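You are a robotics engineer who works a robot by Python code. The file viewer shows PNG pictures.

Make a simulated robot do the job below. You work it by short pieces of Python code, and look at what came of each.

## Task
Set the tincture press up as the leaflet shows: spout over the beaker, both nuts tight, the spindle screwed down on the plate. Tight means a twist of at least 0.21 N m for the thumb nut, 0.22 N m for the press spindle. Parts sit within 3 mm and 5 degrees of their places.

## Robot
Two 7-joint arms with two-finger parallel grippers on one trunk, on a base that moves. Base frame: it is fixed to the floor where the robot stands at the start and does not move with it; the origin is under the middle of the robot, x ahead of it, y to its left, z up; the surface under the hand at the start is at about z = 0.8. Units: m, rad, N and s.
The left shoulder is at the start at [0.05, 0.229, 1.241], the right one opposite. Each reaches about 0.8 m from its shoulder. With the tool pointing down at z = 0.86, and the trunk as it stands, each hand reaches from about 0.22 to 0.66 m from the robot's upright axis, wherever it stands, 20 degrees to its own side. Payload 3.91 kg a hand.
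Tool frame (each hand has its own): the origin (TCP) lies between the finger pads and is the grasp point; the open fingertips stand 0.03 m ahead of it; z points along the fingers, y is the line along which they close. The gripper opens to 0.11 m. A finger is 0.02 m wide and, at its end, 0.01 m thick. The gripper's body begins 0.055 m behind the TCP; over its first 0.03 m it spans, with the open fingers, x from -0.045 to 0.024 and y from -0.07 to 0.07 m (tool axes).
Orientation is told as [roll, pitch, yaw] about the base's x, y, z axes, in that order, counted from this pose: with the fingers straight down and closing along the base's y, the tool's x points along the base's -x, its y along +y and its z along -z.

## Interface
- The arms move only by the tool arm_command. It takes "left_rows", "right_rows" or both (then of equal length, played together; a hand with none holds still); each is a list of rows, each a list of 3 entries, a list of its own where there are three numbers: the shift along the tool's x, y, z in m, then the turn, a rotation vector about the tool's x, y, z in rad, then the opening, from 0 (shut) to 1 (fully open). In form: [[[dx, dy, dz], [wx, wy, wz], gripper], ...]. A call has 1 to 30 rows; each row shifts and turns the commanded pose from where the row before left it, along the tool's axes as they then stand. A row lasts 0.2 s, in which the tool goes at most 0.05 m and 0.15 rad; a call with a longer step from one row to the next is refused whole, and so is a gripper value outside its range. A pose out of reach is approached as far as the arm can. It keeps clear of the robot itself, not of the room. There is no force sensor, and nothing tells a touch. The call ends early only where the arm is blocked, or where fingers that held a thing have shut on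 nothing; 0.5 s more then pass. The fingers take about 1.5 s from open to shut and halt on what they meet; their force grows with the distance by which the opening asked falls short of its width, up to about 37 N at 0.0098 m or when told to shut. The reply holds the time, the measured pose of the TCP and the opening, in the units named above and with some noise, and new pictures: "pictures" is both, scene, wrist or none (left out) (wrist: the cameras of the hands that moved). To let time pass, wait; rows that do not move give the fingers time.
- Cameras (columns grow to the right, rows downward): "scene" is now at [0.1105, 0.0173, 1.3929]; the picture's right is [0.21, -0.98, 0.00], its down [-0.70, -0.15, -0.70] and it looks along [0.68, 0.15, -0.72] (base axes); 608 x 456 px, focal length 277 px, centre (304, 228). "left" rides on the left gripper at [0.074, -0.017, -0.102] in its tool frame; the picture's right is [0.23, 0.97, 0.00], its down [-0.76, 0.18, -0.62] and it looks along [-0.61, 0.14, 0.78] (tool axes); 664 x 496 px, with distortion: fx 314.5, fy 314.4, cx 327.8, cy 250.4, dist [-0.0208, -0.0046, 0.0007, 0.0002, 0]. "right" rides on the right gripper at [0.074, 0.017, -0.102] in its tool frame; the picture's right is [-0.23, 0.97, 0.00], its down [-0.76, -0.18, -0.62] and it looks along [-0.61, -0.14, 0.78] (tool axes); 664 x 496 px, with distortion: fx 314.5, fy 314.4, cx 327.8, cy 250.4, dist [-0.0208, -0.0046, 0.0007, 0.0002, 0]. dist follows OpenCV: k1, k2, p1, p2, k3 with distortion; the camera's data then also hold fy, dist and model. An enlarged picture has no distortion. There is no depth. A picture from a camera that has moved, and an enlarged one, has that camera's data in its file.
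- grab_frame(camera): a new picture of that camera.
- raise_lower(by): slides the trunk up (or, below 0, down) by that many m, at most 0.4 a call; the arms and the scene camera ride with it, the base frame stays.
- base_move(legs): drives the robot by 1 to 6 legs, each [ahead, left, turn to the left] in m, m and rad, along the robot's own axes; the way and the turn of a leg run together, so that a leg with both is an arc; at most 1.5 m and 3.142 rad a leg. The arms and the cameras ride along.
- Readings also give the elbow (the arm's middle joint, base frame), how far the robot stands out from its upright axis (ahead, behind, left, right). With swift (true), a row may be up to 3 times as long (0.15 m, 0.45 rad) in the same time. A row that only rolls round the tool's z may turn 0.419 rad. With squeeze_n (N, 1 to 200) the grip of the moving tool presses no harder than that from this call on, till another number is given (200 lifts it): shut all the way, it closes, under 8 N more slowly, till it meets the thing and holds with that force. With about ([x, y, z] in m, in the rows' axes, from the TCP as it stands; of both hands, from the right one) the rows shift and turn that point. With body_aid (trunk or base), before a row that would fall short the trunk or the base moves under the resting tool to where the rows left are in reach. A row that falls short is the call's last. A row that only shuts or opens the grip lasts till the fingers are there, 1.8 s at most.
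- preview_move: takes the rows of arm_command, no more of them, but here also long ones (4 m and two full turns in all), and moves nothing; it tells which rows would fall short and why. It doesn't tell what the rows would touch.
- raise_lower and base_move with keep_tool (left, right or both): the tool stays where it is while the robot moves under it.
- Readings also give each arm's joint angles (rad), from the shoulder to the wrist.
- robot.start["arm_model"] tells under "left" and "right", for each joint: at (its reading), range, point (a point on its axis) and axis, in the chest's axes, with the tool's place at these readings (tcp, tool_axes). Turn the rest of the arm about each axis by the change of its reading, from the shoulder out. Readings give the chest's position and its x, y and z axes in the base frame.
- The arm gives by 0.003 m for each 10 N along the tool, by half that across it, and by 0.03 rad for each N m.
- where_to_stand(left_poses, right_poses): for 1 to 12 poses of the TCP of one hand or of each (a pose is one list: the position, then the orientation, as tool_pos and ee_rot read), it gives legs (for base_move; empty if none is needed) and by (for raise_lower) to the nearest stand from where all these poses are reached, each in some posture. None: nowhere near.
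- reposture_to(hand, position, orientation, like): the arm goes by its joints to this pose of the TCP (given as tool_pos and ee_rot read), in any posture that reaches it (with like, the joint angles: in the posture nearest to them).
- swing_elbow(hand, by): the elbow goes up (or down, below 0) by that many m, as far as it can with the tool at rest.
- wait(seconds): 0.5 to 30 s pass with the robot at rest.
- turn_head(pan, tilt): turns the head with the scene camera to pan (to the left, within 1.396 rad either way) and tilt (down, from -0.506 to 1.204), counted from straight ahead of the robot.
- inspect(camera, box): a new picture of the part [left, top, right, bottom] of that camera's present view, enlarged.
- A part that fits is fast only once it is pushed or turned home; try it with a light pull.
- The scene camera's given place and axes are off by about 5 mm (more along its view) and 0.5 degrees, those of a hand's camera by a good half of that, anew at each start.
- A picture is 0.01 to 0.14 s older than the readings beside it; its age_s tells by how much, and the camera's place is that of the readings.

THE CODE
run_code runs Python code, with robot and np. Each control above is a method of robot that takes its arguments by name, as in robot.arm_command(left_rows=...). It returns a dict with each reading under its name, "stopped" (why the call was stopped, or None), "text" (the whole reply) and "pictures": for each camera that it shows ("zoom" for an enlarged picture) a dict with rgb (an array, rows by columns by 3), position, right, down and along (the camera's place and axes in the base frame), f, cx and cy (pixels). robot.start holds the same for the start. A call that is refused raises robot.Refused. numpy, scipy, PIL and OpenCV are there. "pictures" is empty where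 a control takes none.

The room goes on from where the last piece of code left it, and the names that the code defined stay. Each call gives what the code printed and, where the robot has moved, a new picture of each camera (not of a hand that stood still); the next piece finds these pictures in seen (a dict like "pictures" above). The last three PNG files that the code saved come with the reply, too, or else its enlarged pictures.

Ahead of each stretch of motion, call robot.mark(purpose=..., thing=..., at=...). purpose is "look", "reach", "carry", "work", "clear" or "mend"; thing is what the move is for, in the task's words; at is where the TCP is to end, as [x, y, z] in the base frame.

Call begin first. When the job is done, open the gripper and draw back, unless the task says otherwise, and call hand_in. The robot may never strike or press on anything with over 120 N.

Request:
begin()

```text
The code runs in /workdir/runs/start0.
t: 0.0
left_tool_pos: [0.334, 0.2499, 1.2066]
left_ee_rot: [0.0, -0.001, 0.001]
left_gripper_width: 0.1101
left_joint angles: [-0.269, 2.281, 0.595, 2.155, -0.876, 1.381, -2.314]
left_elbow: [0.1226, 0.4573, 1.4407]
right_tool_pos: [0.3957, -0.1295, 1.158]
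right_ee_rot: [0.0, 0.001, 0.001]
right_gripper_width: 0.1098
right_joint angles: [1.569, 0.644, -1.211, 1.951, -1.433, 1.902, -1.81]
right_elbow: [0.3118, -0.404, 1.2483]
trunk travel left (down, up): [-0.461, 0.042]
robot x, y, heading: [-0.002, -0.0013, -0.007]
stands out: [0.441, 0.295, 0.53, 0.467]
chest position: [-0.0002, -0.0002, 1.2424]
chest axes: [[1.0, 0.0, 0.0], [0.0, 1.0, 0.0], [0.0, 0.0, 1.0]]
head pan, tilt: [0.211, 0.801]
at 0 s; pictures: scene, right, left
```

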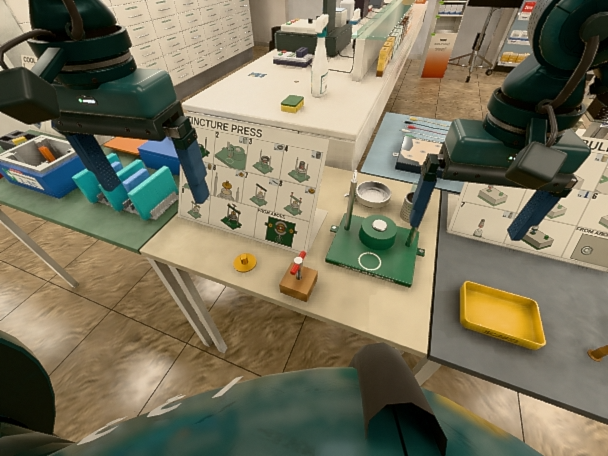

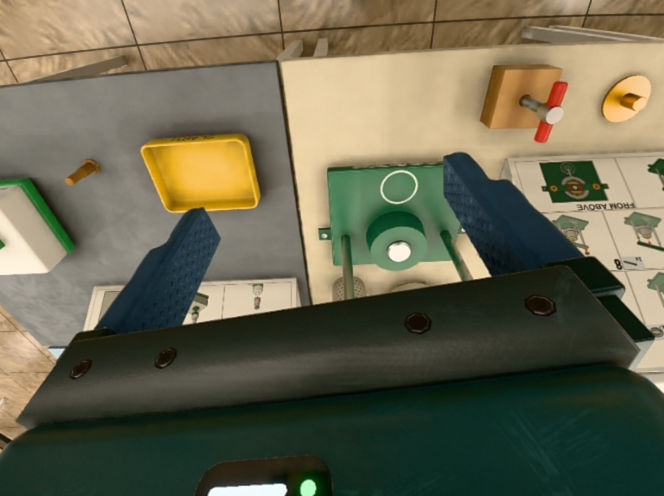

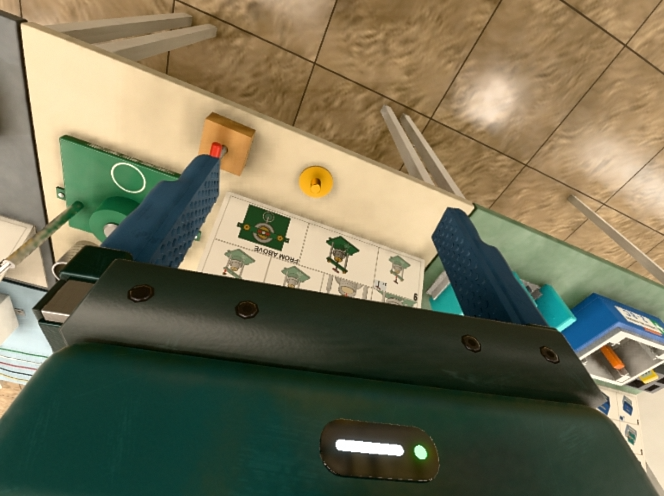

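```python
from PIL import Image
import json
print(robot.start.keys())
def save(rgb,name): Image.fromarray(np.asarray(rgb).astype(np.uint8)).save(name)
r=robot.inspect(camera="scene",box=[170,105,340,260]); print(r['text']); save(r['pictures']['zoom']['rgb'],'a.png')
print({k:v for k,v in r['pictures']['zoom'].items() if k!='rgb'})
r=robot.inspect(camera="scene",box=[310,160,450,300]); save(r['pictures']['zoom']['rgb'],'b.png')
r=robot.inspect(camera="scene",box=[220,230,330,310]); save(r['pictures']['zoom']['rgb'],'c.png')
print(robot.start['arm_model'])
```

```text
dict_keys(['stopped', 'text', 't', 'left_tool_pos', 'left_ee_rot', 'left_gripper_width', 'left_joint angles', 'left_elbow', 'right_tool_pos', 'right_ee_rot', 'right_gripper_width', 'right_joint angles', 'right_elbow', 'trunk travel left (down, up)', 'robot x, y, heading', 'stands out', 'chest position', 'chest axes', 'head pan, tilt', 'pictures', 'arm_model'])
2.94 times; it has an f, cx and cy of its own
{'position': array([0.1105, 0.0173, 1.3929]), 'right': array([ 0.2089, -0.9779,  0.    ]), 'down': array([-0.7021, -0.15  , -0.6961]), 'along': array([ 0.6807,  0.1454, -0.718 ]), 'f': 815.0, 'cx': 448.2, 'cy': 361.9, 'age_s': 0.05}
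{'left': {'at': [-0.26896, 2.28132, 0.59446, 2.15513, -0.87581, 1.38038, -2.31413], 'range': [[-1.15192, 2.96706], [-0.40143, 2.56563], [-2.56563, 2.56563], [0.03491, 2.51327], [-2.86234, 2.86234], [-2.00713, 2.00713], [-3.00197, 3.00197]], 'point': [[0.05, 0.1646, 0.0], [0.05, 0.229, 0.0], [0.0661, 0.2995, 0.0585], [0.122, 0.4567, 0.1987], [0.1987, 0.3959, 0.1931], [0.3343, 0.2484, 0.1546], [0.3343, 0.2484, 0.0996]], 'axis': [[0.0, -1.0, 0.0], [0.964, 0.0, -0.2657], [-0.1733, -0.758, -0.6288], [0.3731, 0.5403, -0.7542], [-0.6647, 0.7228, 0.1891], [0.7361, 0.6769, -0.0001], [-0.0001, 0.0003, 1.0]], 'slides': [False, False, False, False, False, False, False], 'tcp': [0.3343, 0.2484, -0.0354], 'tool_axes': [[-1.0, -0.0001, -0.0001], [-0.0001, 1.0, -0.0003], [0.0001, -0.0003, -1.0]]}, 'right': {'at': [1.56957, 0.64333, -1.21178, 1.9511, -1.43326, 1.90258, -1.81043], 'range': [[-1.15192, 2.96706], [-0.40143, 2.56563], [-2.56563, 2.56563], [0.03491, 2.51327], [-2.86234, 2.86234], [-2.00713, 2.00713], [-3.00197, 3.00197]], 'point': [[0.05, -0.1646, 0.0], [0.05, -0.229, 0.0], [0.1244, -0.2848, -0.0001], [0.3093, -0.4, 0.0067], [0.3499, -0.3174, 0.0406], [0.3958, -0.1301, 0.1071], [0.3958, -0.1301, 0.0521]], 'axis': [[0.0, -1.0, 0.0], [-0.0012, 0.0, -1.0], [0.8001, -0.5999, -0.001], [-0.2096, -0.281, 0.9365], [0.225, 0.9182, 0.3259], [-0.9713, 0.2379, 0.0003], [-0.0003, 0.0003, -1.0]], 'slides': [False, False, False, False, False, False, False], 'tcp': [0.3958, -0.13, -0.0829], 'tool_axes': [[-1.0, 0.0006, 0.0003], [0.0006, 1.0, 0.0003], [-0.0003, 0.0003, -1.0]]}}
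at 0 s; pictures: a.png, b.png, c.png
```

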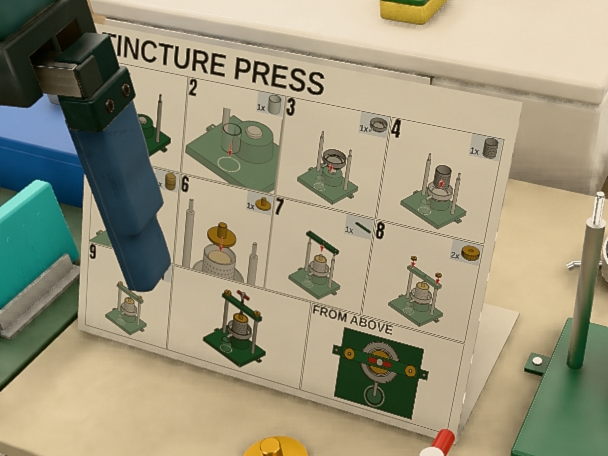

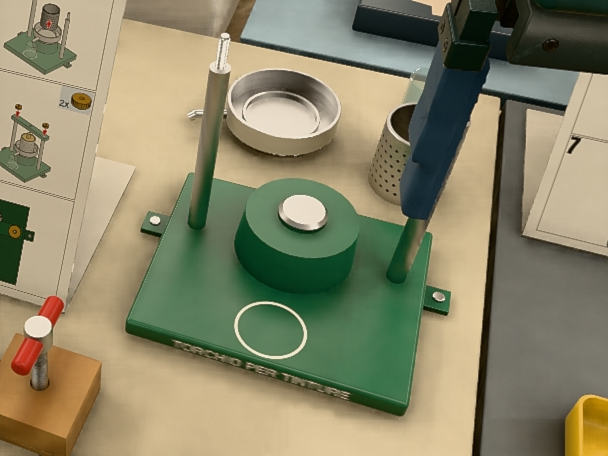

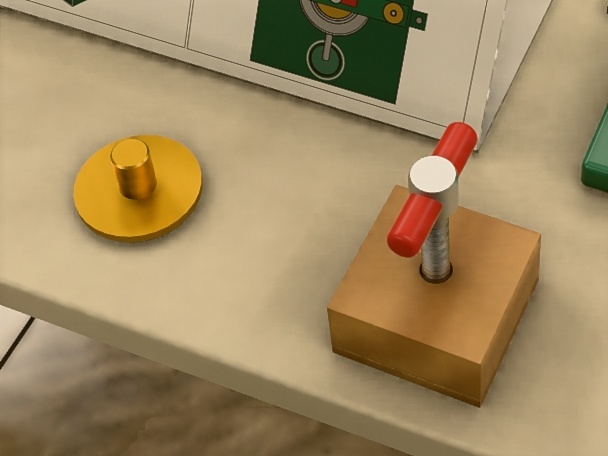

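```python
def zoom(cam,box,name=None):
    r=robot.inspect(camera=cam,box=box); p=r['pictures']['zoom']
    if name: save(p['rgb'],name)
    return p
def big(p,name,s=2):
    im=Image.fromarray(np.asarray(p['rgb']).astype(np.uint8)); im.resize((int(im.width*s),int(im.height*s)),Image.LANCZOS).save(name)
big(zoom('scene',[185,122,260,178]),'a.png')
big(zoom('scene',[245,135,320,191]),'b.png')
big(zoom('scene',[180,165,255,221]),'c.png')
```

```text
at 0 s; pictures: a.png, b.png, c.png
```

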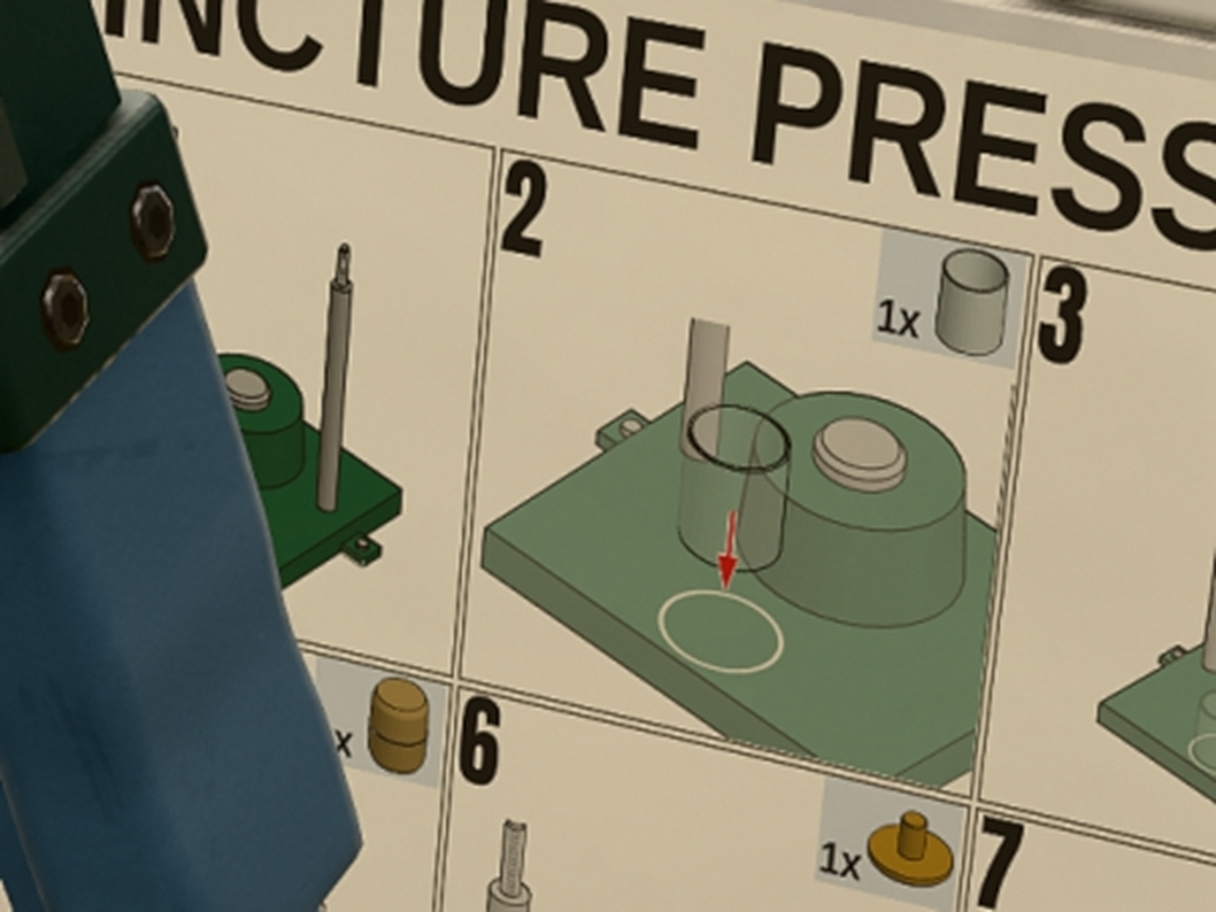

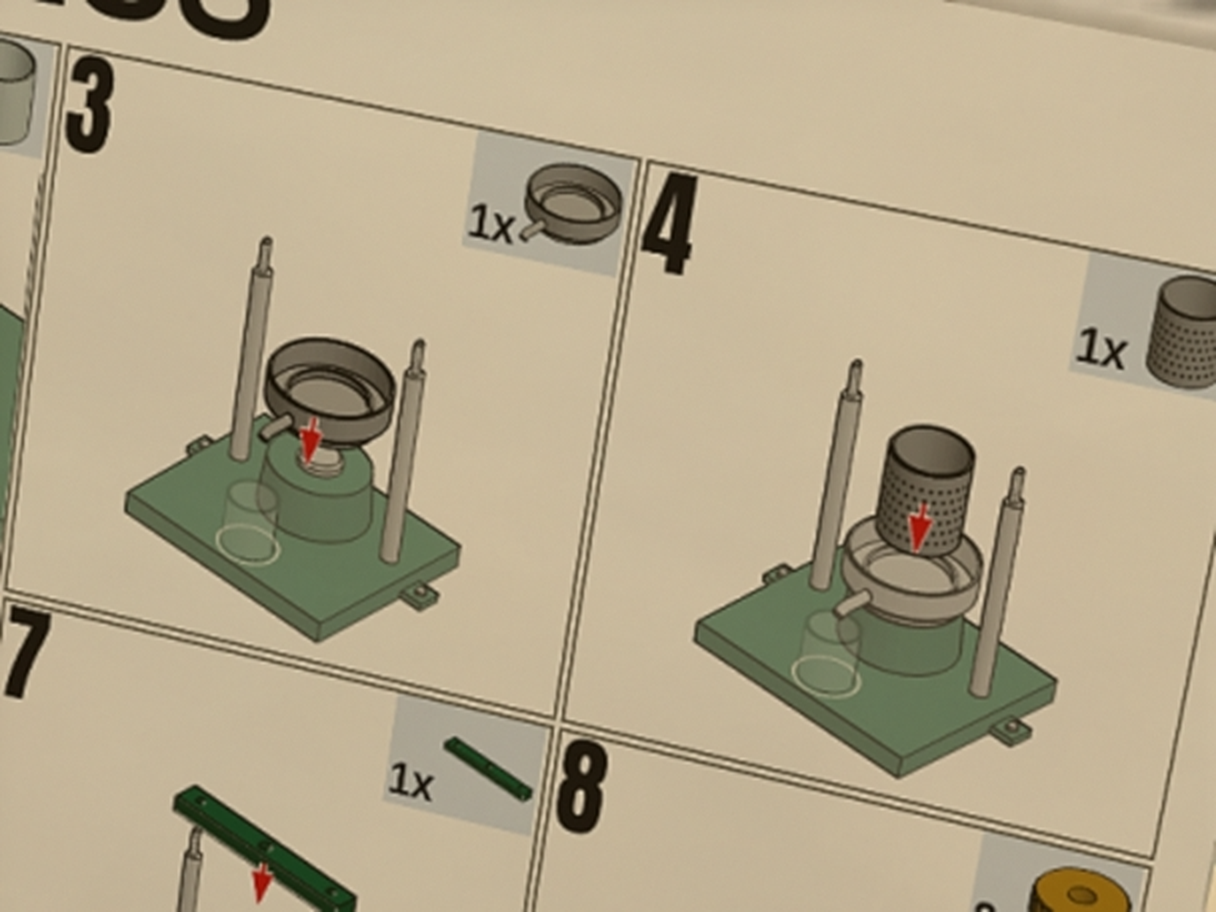

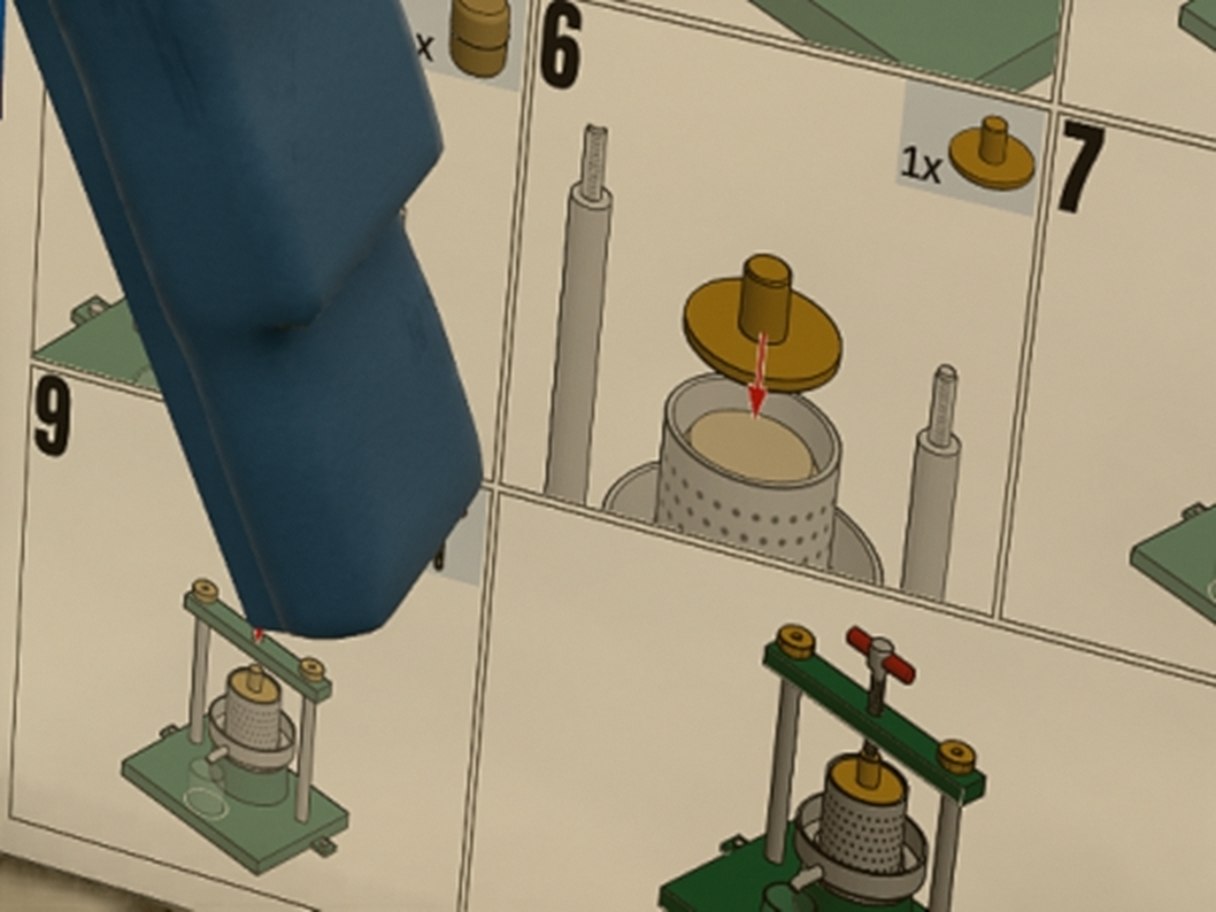

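```python
big(zoom('scene',[242,172,317,228]),'a.png')
big(zoom('scene',[210,195,305,255]),'b.png')
big(zoom('right',[500,140,664,290]),'c.png')
```

```text
at 0 s; pictures: a.png, b.png, c.png
```

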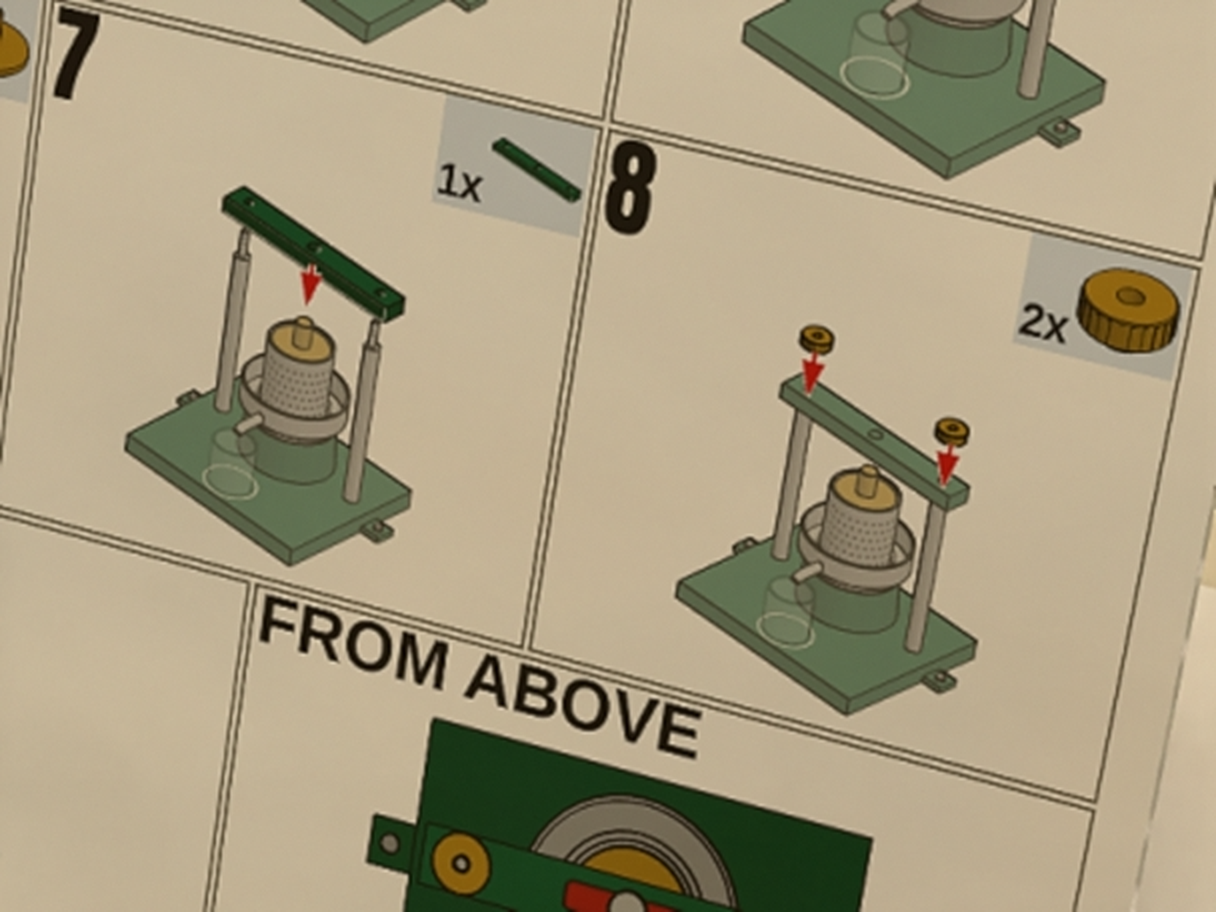

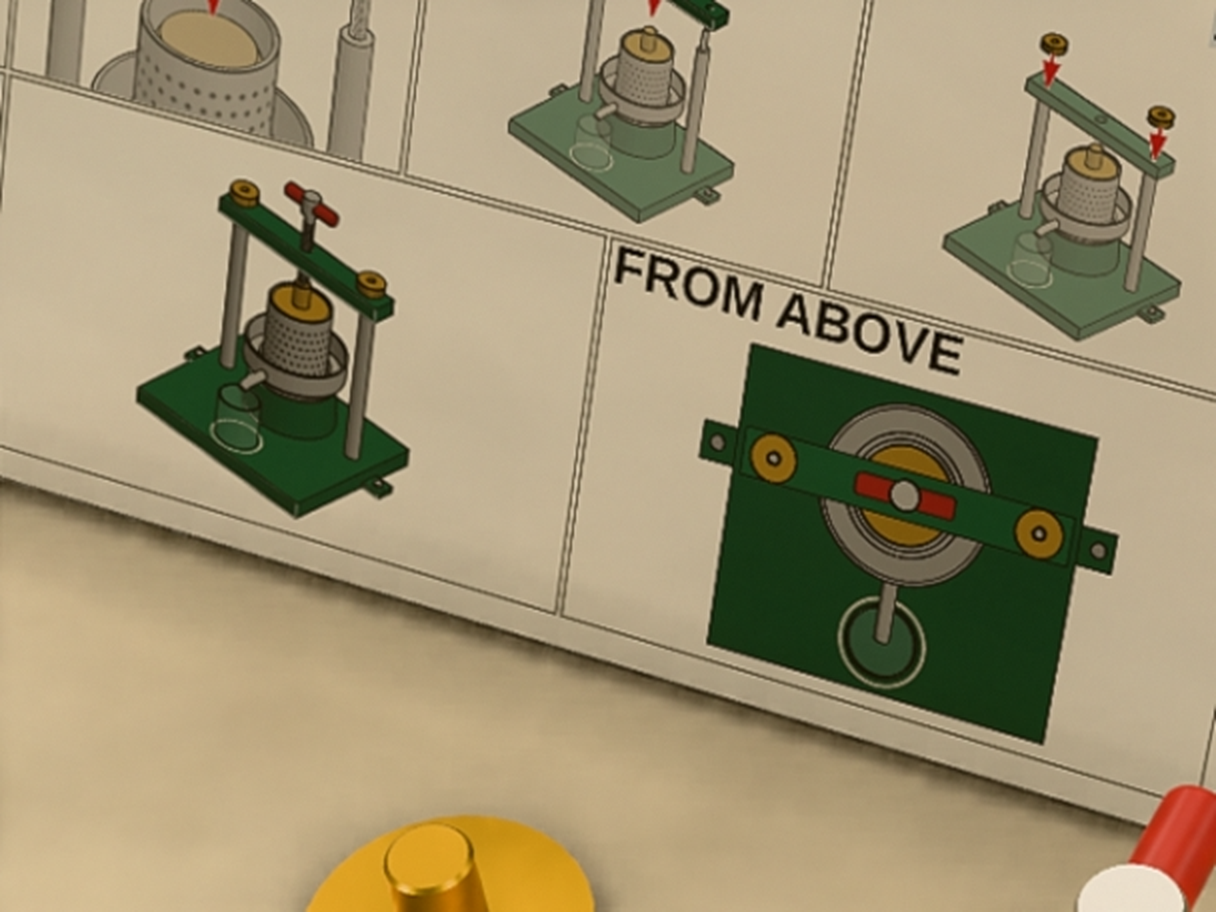

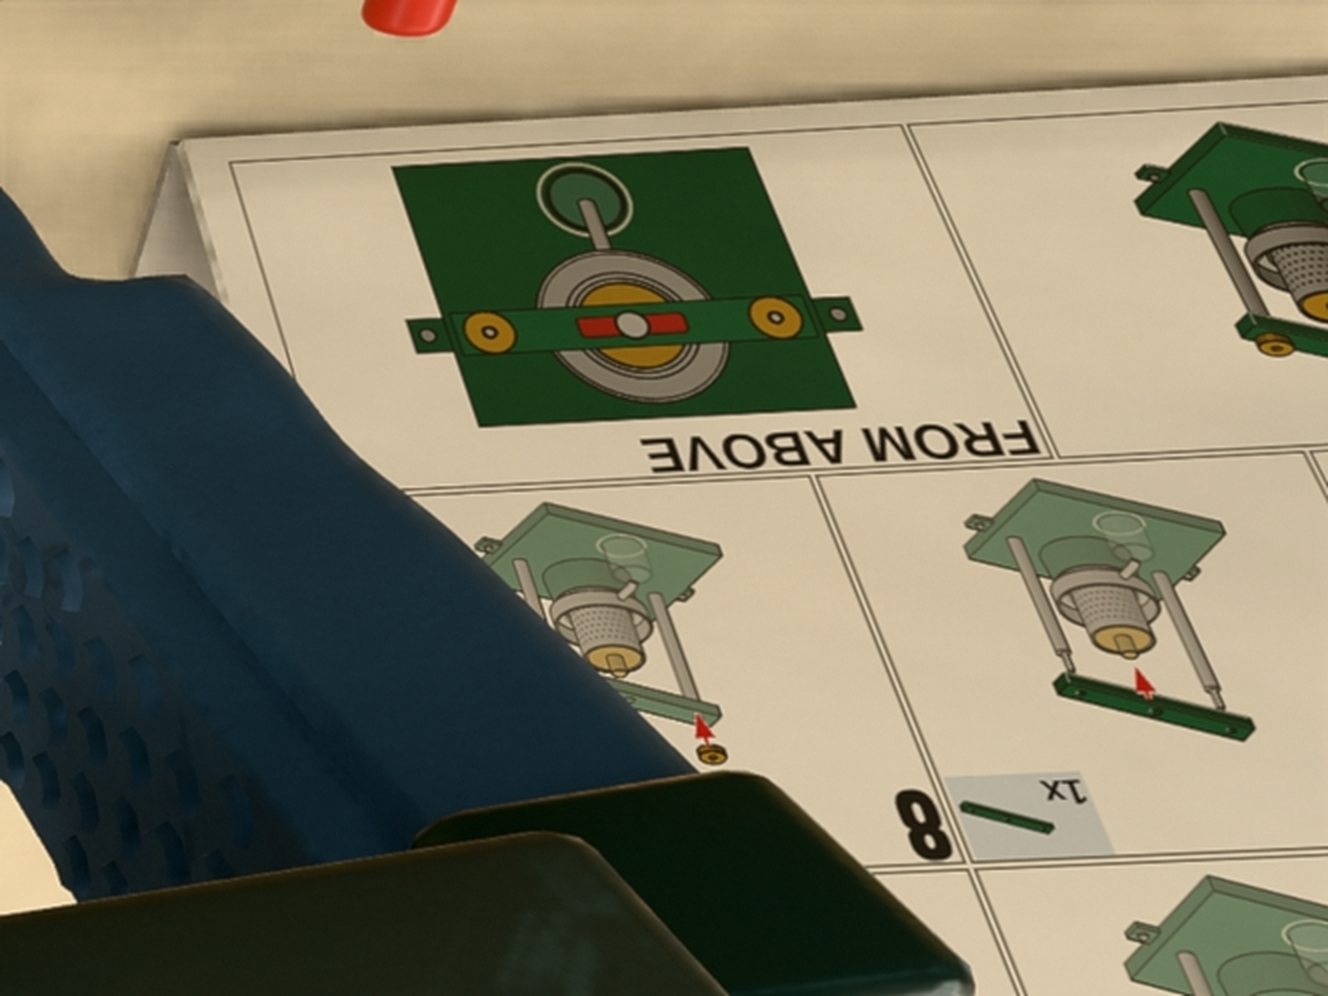

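```python
big(zoom('scene',[300,100,480,235]),'a.png')
r=robot.grab_frame(camera='scene'); big(r['pictures']['scene'],'b.png',2.5)
big(zoom('left',[0,100,260,400]),'c.png')
```

```text
at 0 s; pictures: a.png, b.png, c.png
```

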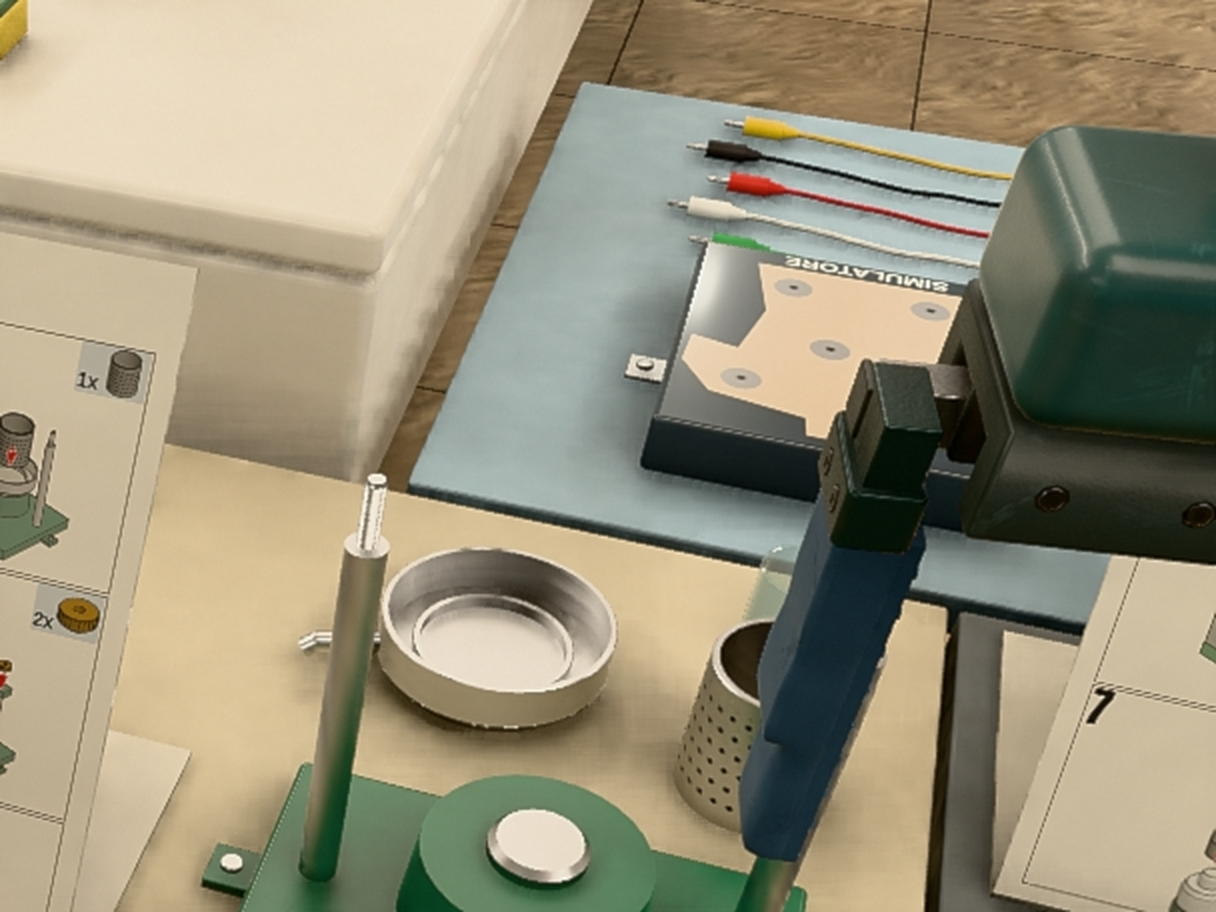

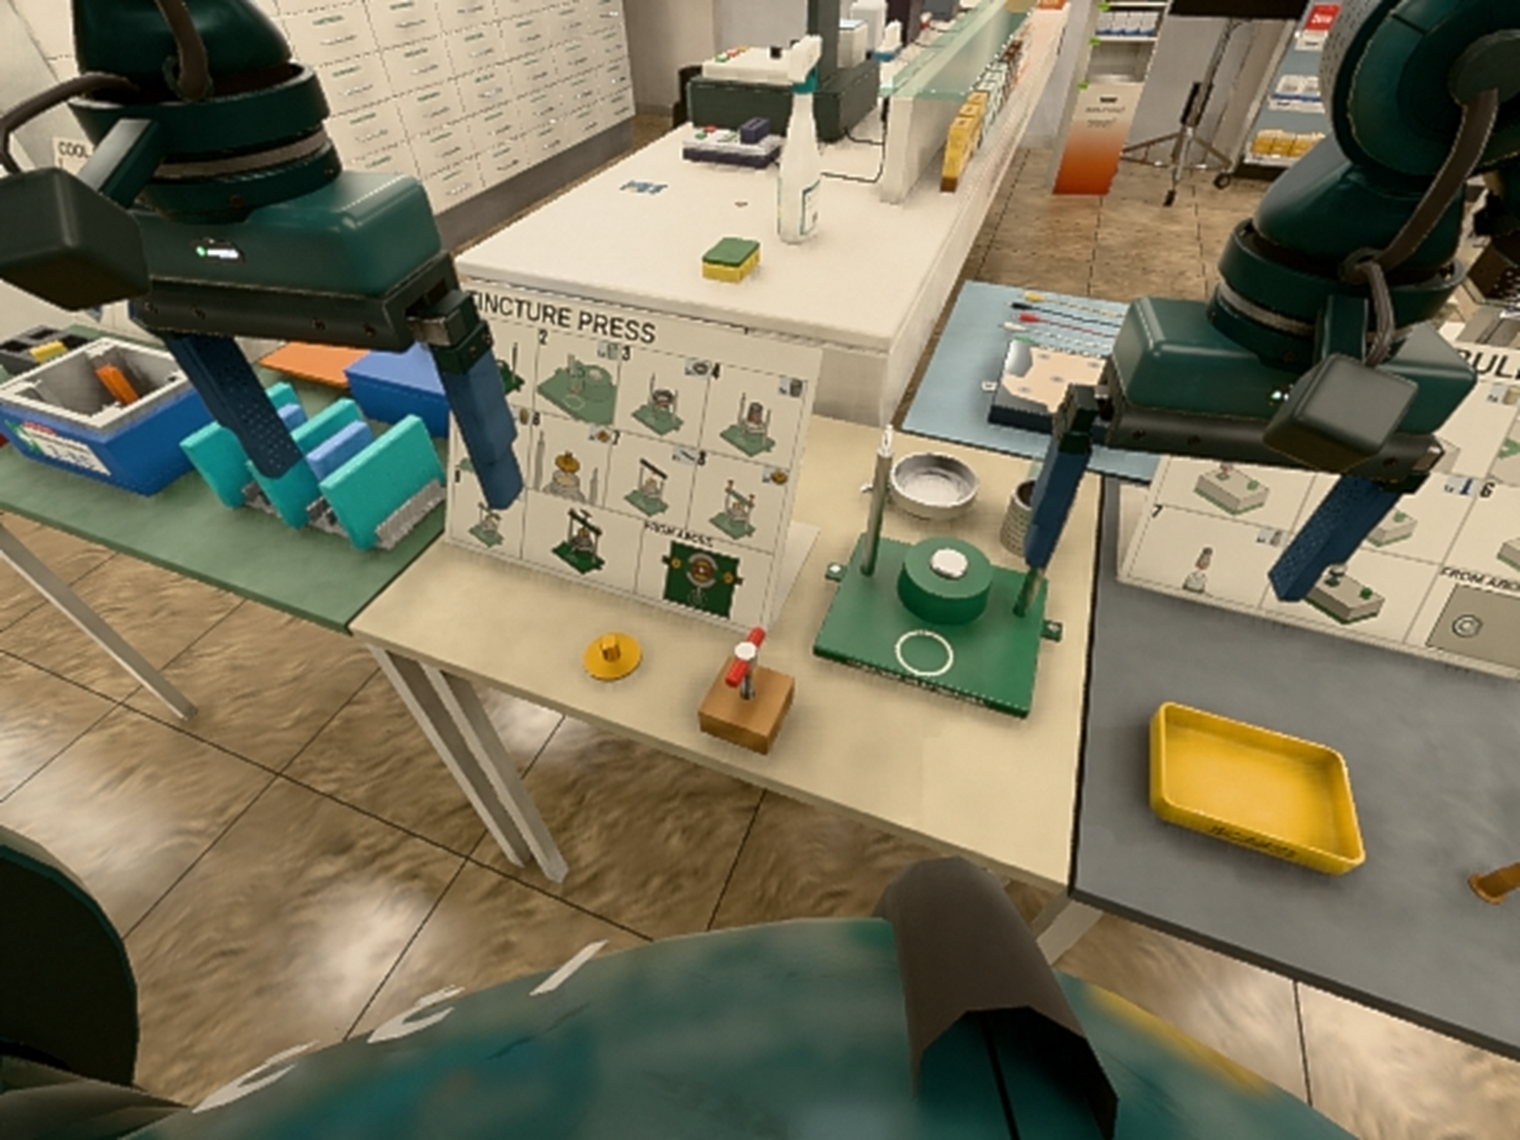

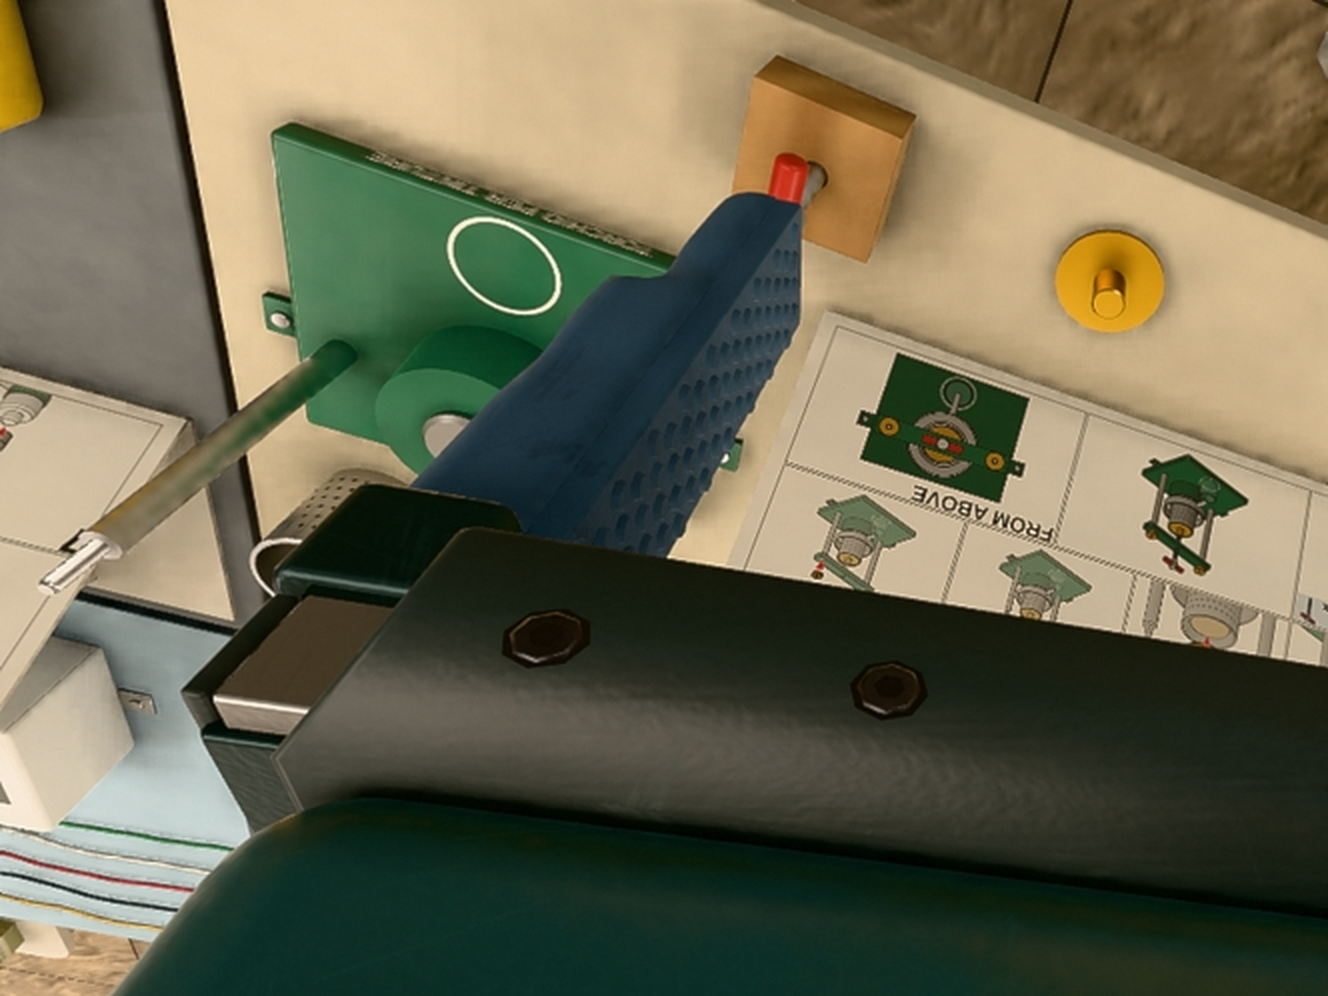

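```python
import cv2
from scipy.spatial.transform import Rotation as Rot
np.set_printoptions(precision=4,suppress=True,linewidth=150)
def ray(p,u,v):
    if 'dist' in p and p['dist'] is not None:
        K=np.array([[p['f'],0,p['cx']],[0,p.get('fy',p['f']),p['cy']],[0,0,1.]])
        x,y=cv2.undistortPoints(np.array([[[u,v]]],float),K,np.array(p['dist'],float))[0,0]
    else:
        x=(u-p['cx'])/p['f']; y=(v-p['cy'])/p['f']
    d=np.array(p['right'])*x+np.array(p['down'])*y+np.array(p['along'])
    return np.array(p['position']),d/np.linalg.norm(d)
def onz(p,u,v,z):
    o,d=ray(p,u,v); return o+d*(z-o[2])/d[2]
def proj(p,X):
    X=np.atleast_2d(X)-np.array(p['position'])
    c=np.stack([X@np.array(p['right']),X@np.array(p['down']),X@np.array(p['along'])],1)
    if 'dist' in p and p['dist'] is not None:
        K=np.array([[p['f'],0,p['cx']],[0,p.get('fy',p['f']),p['cy']],[0,0,1.]])
        return cv2.projectPoints(c,np.zeros(3),np.zeros(3),K,np.array(p['dist'],float))[0][:,0]
    return np.stack([p['cx']+p['f']*c[:,0]/c[:,2],p['cy']+p['f']*c[:,1]/c[:,2]],1)
def tri(obs):
    A=np.zeros((3,3));b=np.zeros(3);R=[]
    for p,u,v in obs:
        o,d=ray(p,u,v);M=np.eye(3)-np.outer(d,d);A+=M;b+=M@o;R.append((o,M))
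    X=np.linalg.solve(A,b); return X,[round(float(np.linalg.norm(M@(X-o))),4) for o,M in R]
S0=robot.start['pictures']; print({k:v for k,v in S0['right'].items() if k!='rgb'})
s=S0['scene'];R_=S0['right'];L_=S0['left']
print('ring',tri([(s,369.6,261.2),(R_,399,187),(L_,128,177.5)]))
print('table corner fr',tri([(s,427,356),(R_,280,61),(L_,23,22)]))
print('plate top',tri([(s,243.5,256.6),(R_,640,103),(L_,316,187.5)]))
print('spindle top',tri([(s,298.3,260.3),(R_,554,115.5)]))
print('boss',tri([(s,379.6,224.9),(R_,399.5,251.5)]))
for n,(u,v) in dict(fl=(140,251),fr=(427,356),br=(440,189.5),b=(325,166),leafBR=(305,256),leafBL=(178,217),leafback=(328,211),pan=(374,199),basket=(409,214),beaker=(417,195)).items(): print(n,onz(s,u,v,0.8))
```

```text
{'position': array([ 0.3216, -0.1115,  1.2612]), 'right': array([0.2295, 0.9733, 0.0004]), 'down': array([ 0.7615, -0.1798,  0.6228]), 'along': array([ 0.6062, -0.1427, -0.7824]), 'f': 314.5, 'cx': 327.8, 'cy': 250.4, 'fy': 314.4, 'dist': array([-0.0208, -0.0046,  0.0007,  0.0002,  0.    ]), 'model': 'radial', 'age_s': 0.042}
ring (array([ 0.5738, -0.0552,  0.8104]), [0.0056, 0.0018, 0.0039])
table corner fr (array([ 0.3699, -0.1882,  0.7809]), [0.0064, 0.004, 0.0041])
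plate top (array([0.51  , 0.2655, 0.8276]), [0.0038, 0.0007, 0.0034])
spindle top (array([0.4702, 0.1065, 0.908 ]), [0.001, 0.001])
boss (array([ 0.6525, -0.0711,  0.8738]), [0.0023, 0.0023])
fl [0.4916 0.5614 0.8   ]
fr [ 0.3666 -0.1869  0.8   ]
br [ 0.9512 -0.2823  0.8   ]
b [1.0108 0.1279 0.8   ]
leafBR [0.5696 0.1126 0.8   ]
leafBL [0.6374 0.5293 0.8   ]
leafback [0.7619 0.0787 0.8   ]
pan [ 0.8522 -0.0618  0.8   ]
basket [ 0.8011 -0.1717  0.8   ]
beaker [ 0.9036 -0.2027  0.8   ]
at 0 s; pictures: none, as the robot has not moved
```

```python
robot.mark(purpose="look",thing="crossbar, thumb nuts and bag of the tincture press",at=[0.3957,-0.1295,1.158])
r=robot.turn_head(pan=-0.75,tilt=0.75); print(r['text']); H1=r['pictures']['scene']; big(H1,'a.png',2.5)
```

```text
t: 1.6
left_tool_pos: [0.334, 0.2499, 1.2066]
left_ee_rot: [0.0, -0.001, 0.001]
left_gripper_width: 0.1101
left_joint angles: [-0.269, 2.281, 0.595, 2.155, -0.876, 1.381, -2.314]
left_elbow: [0.1226, 0.4573, 1.4407]
right_tool_pos: [0.3956, -0.1295, 1.158]
right_ee_rot: [0.0, 0.001, 0.001]
right_gripper_width: 0.1098
right_joint angles: [1.569, 0.644, -1.211, 1.951, -1.433, 1.902, -1.81]
right_elbow: [0.3118, -0.404, 1.2483]
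trunk travel left (down, up): [-0.461, 0.042]
robot x, y, heading: [-0.002, -0.0013, -0.007]
stands out: [0.441, 0.295, 0.53, 0.467]
chest position: [-0.0002, -0.0002, 1.2424]
chest axes: [[1.0, 0.0, 0.0], [0.0, 1.0, 0.0], [0.0, 0.0, 1.0]]
head pan, tilt: [-0.749, 0.75]
at 2 s; pictures: scene, a.png
```

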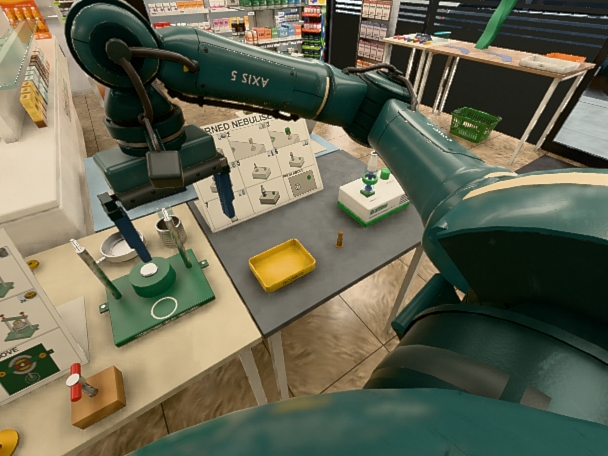

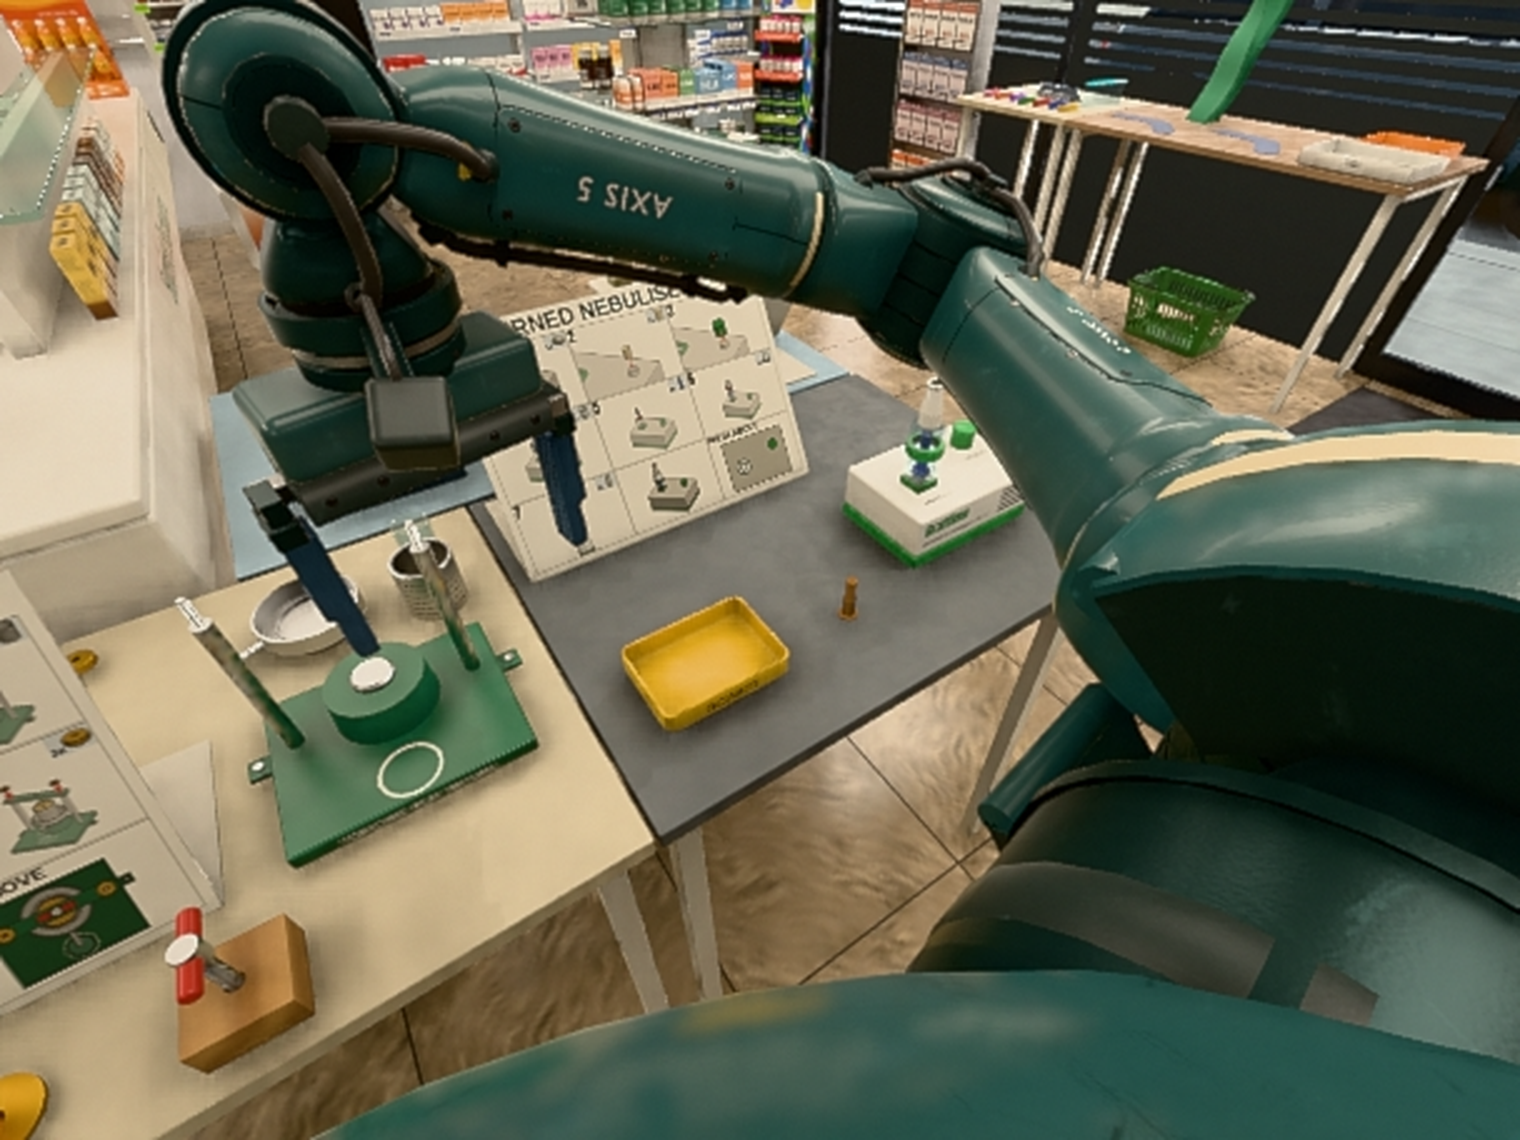

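```python
print({k:v for k,v in H1.items() if k!='rgb'})
print('nut',onz(H1,33,264,0.805))
Z1=zoom('scene',[0,225,101,301]);big(Z1,'a.png')
Z2=zoom('scene',[95,195,196,271]);big(Z2,'b.png')
Z3=zoom('scene',[60,200,260,350]);big(Z3,'c.png')
```

```text
{'position': array([ 0.0919, -0.0582,  1.3972]), 'right': array([-0.6807, -0.7326,  0.    ]), 'down': array([-0.4994,  0.4641, -0.7316]), 'along': array([ 0.5359, -0.498 , -0.6818]), 'f': 277.0, 'cx': 304.0, 'cy': 228.0, 'age_s': 0.024}
nut [0.9586 0.1545 0.805 ]
at 2 s; pictures: a.png, b.png, c.png
```

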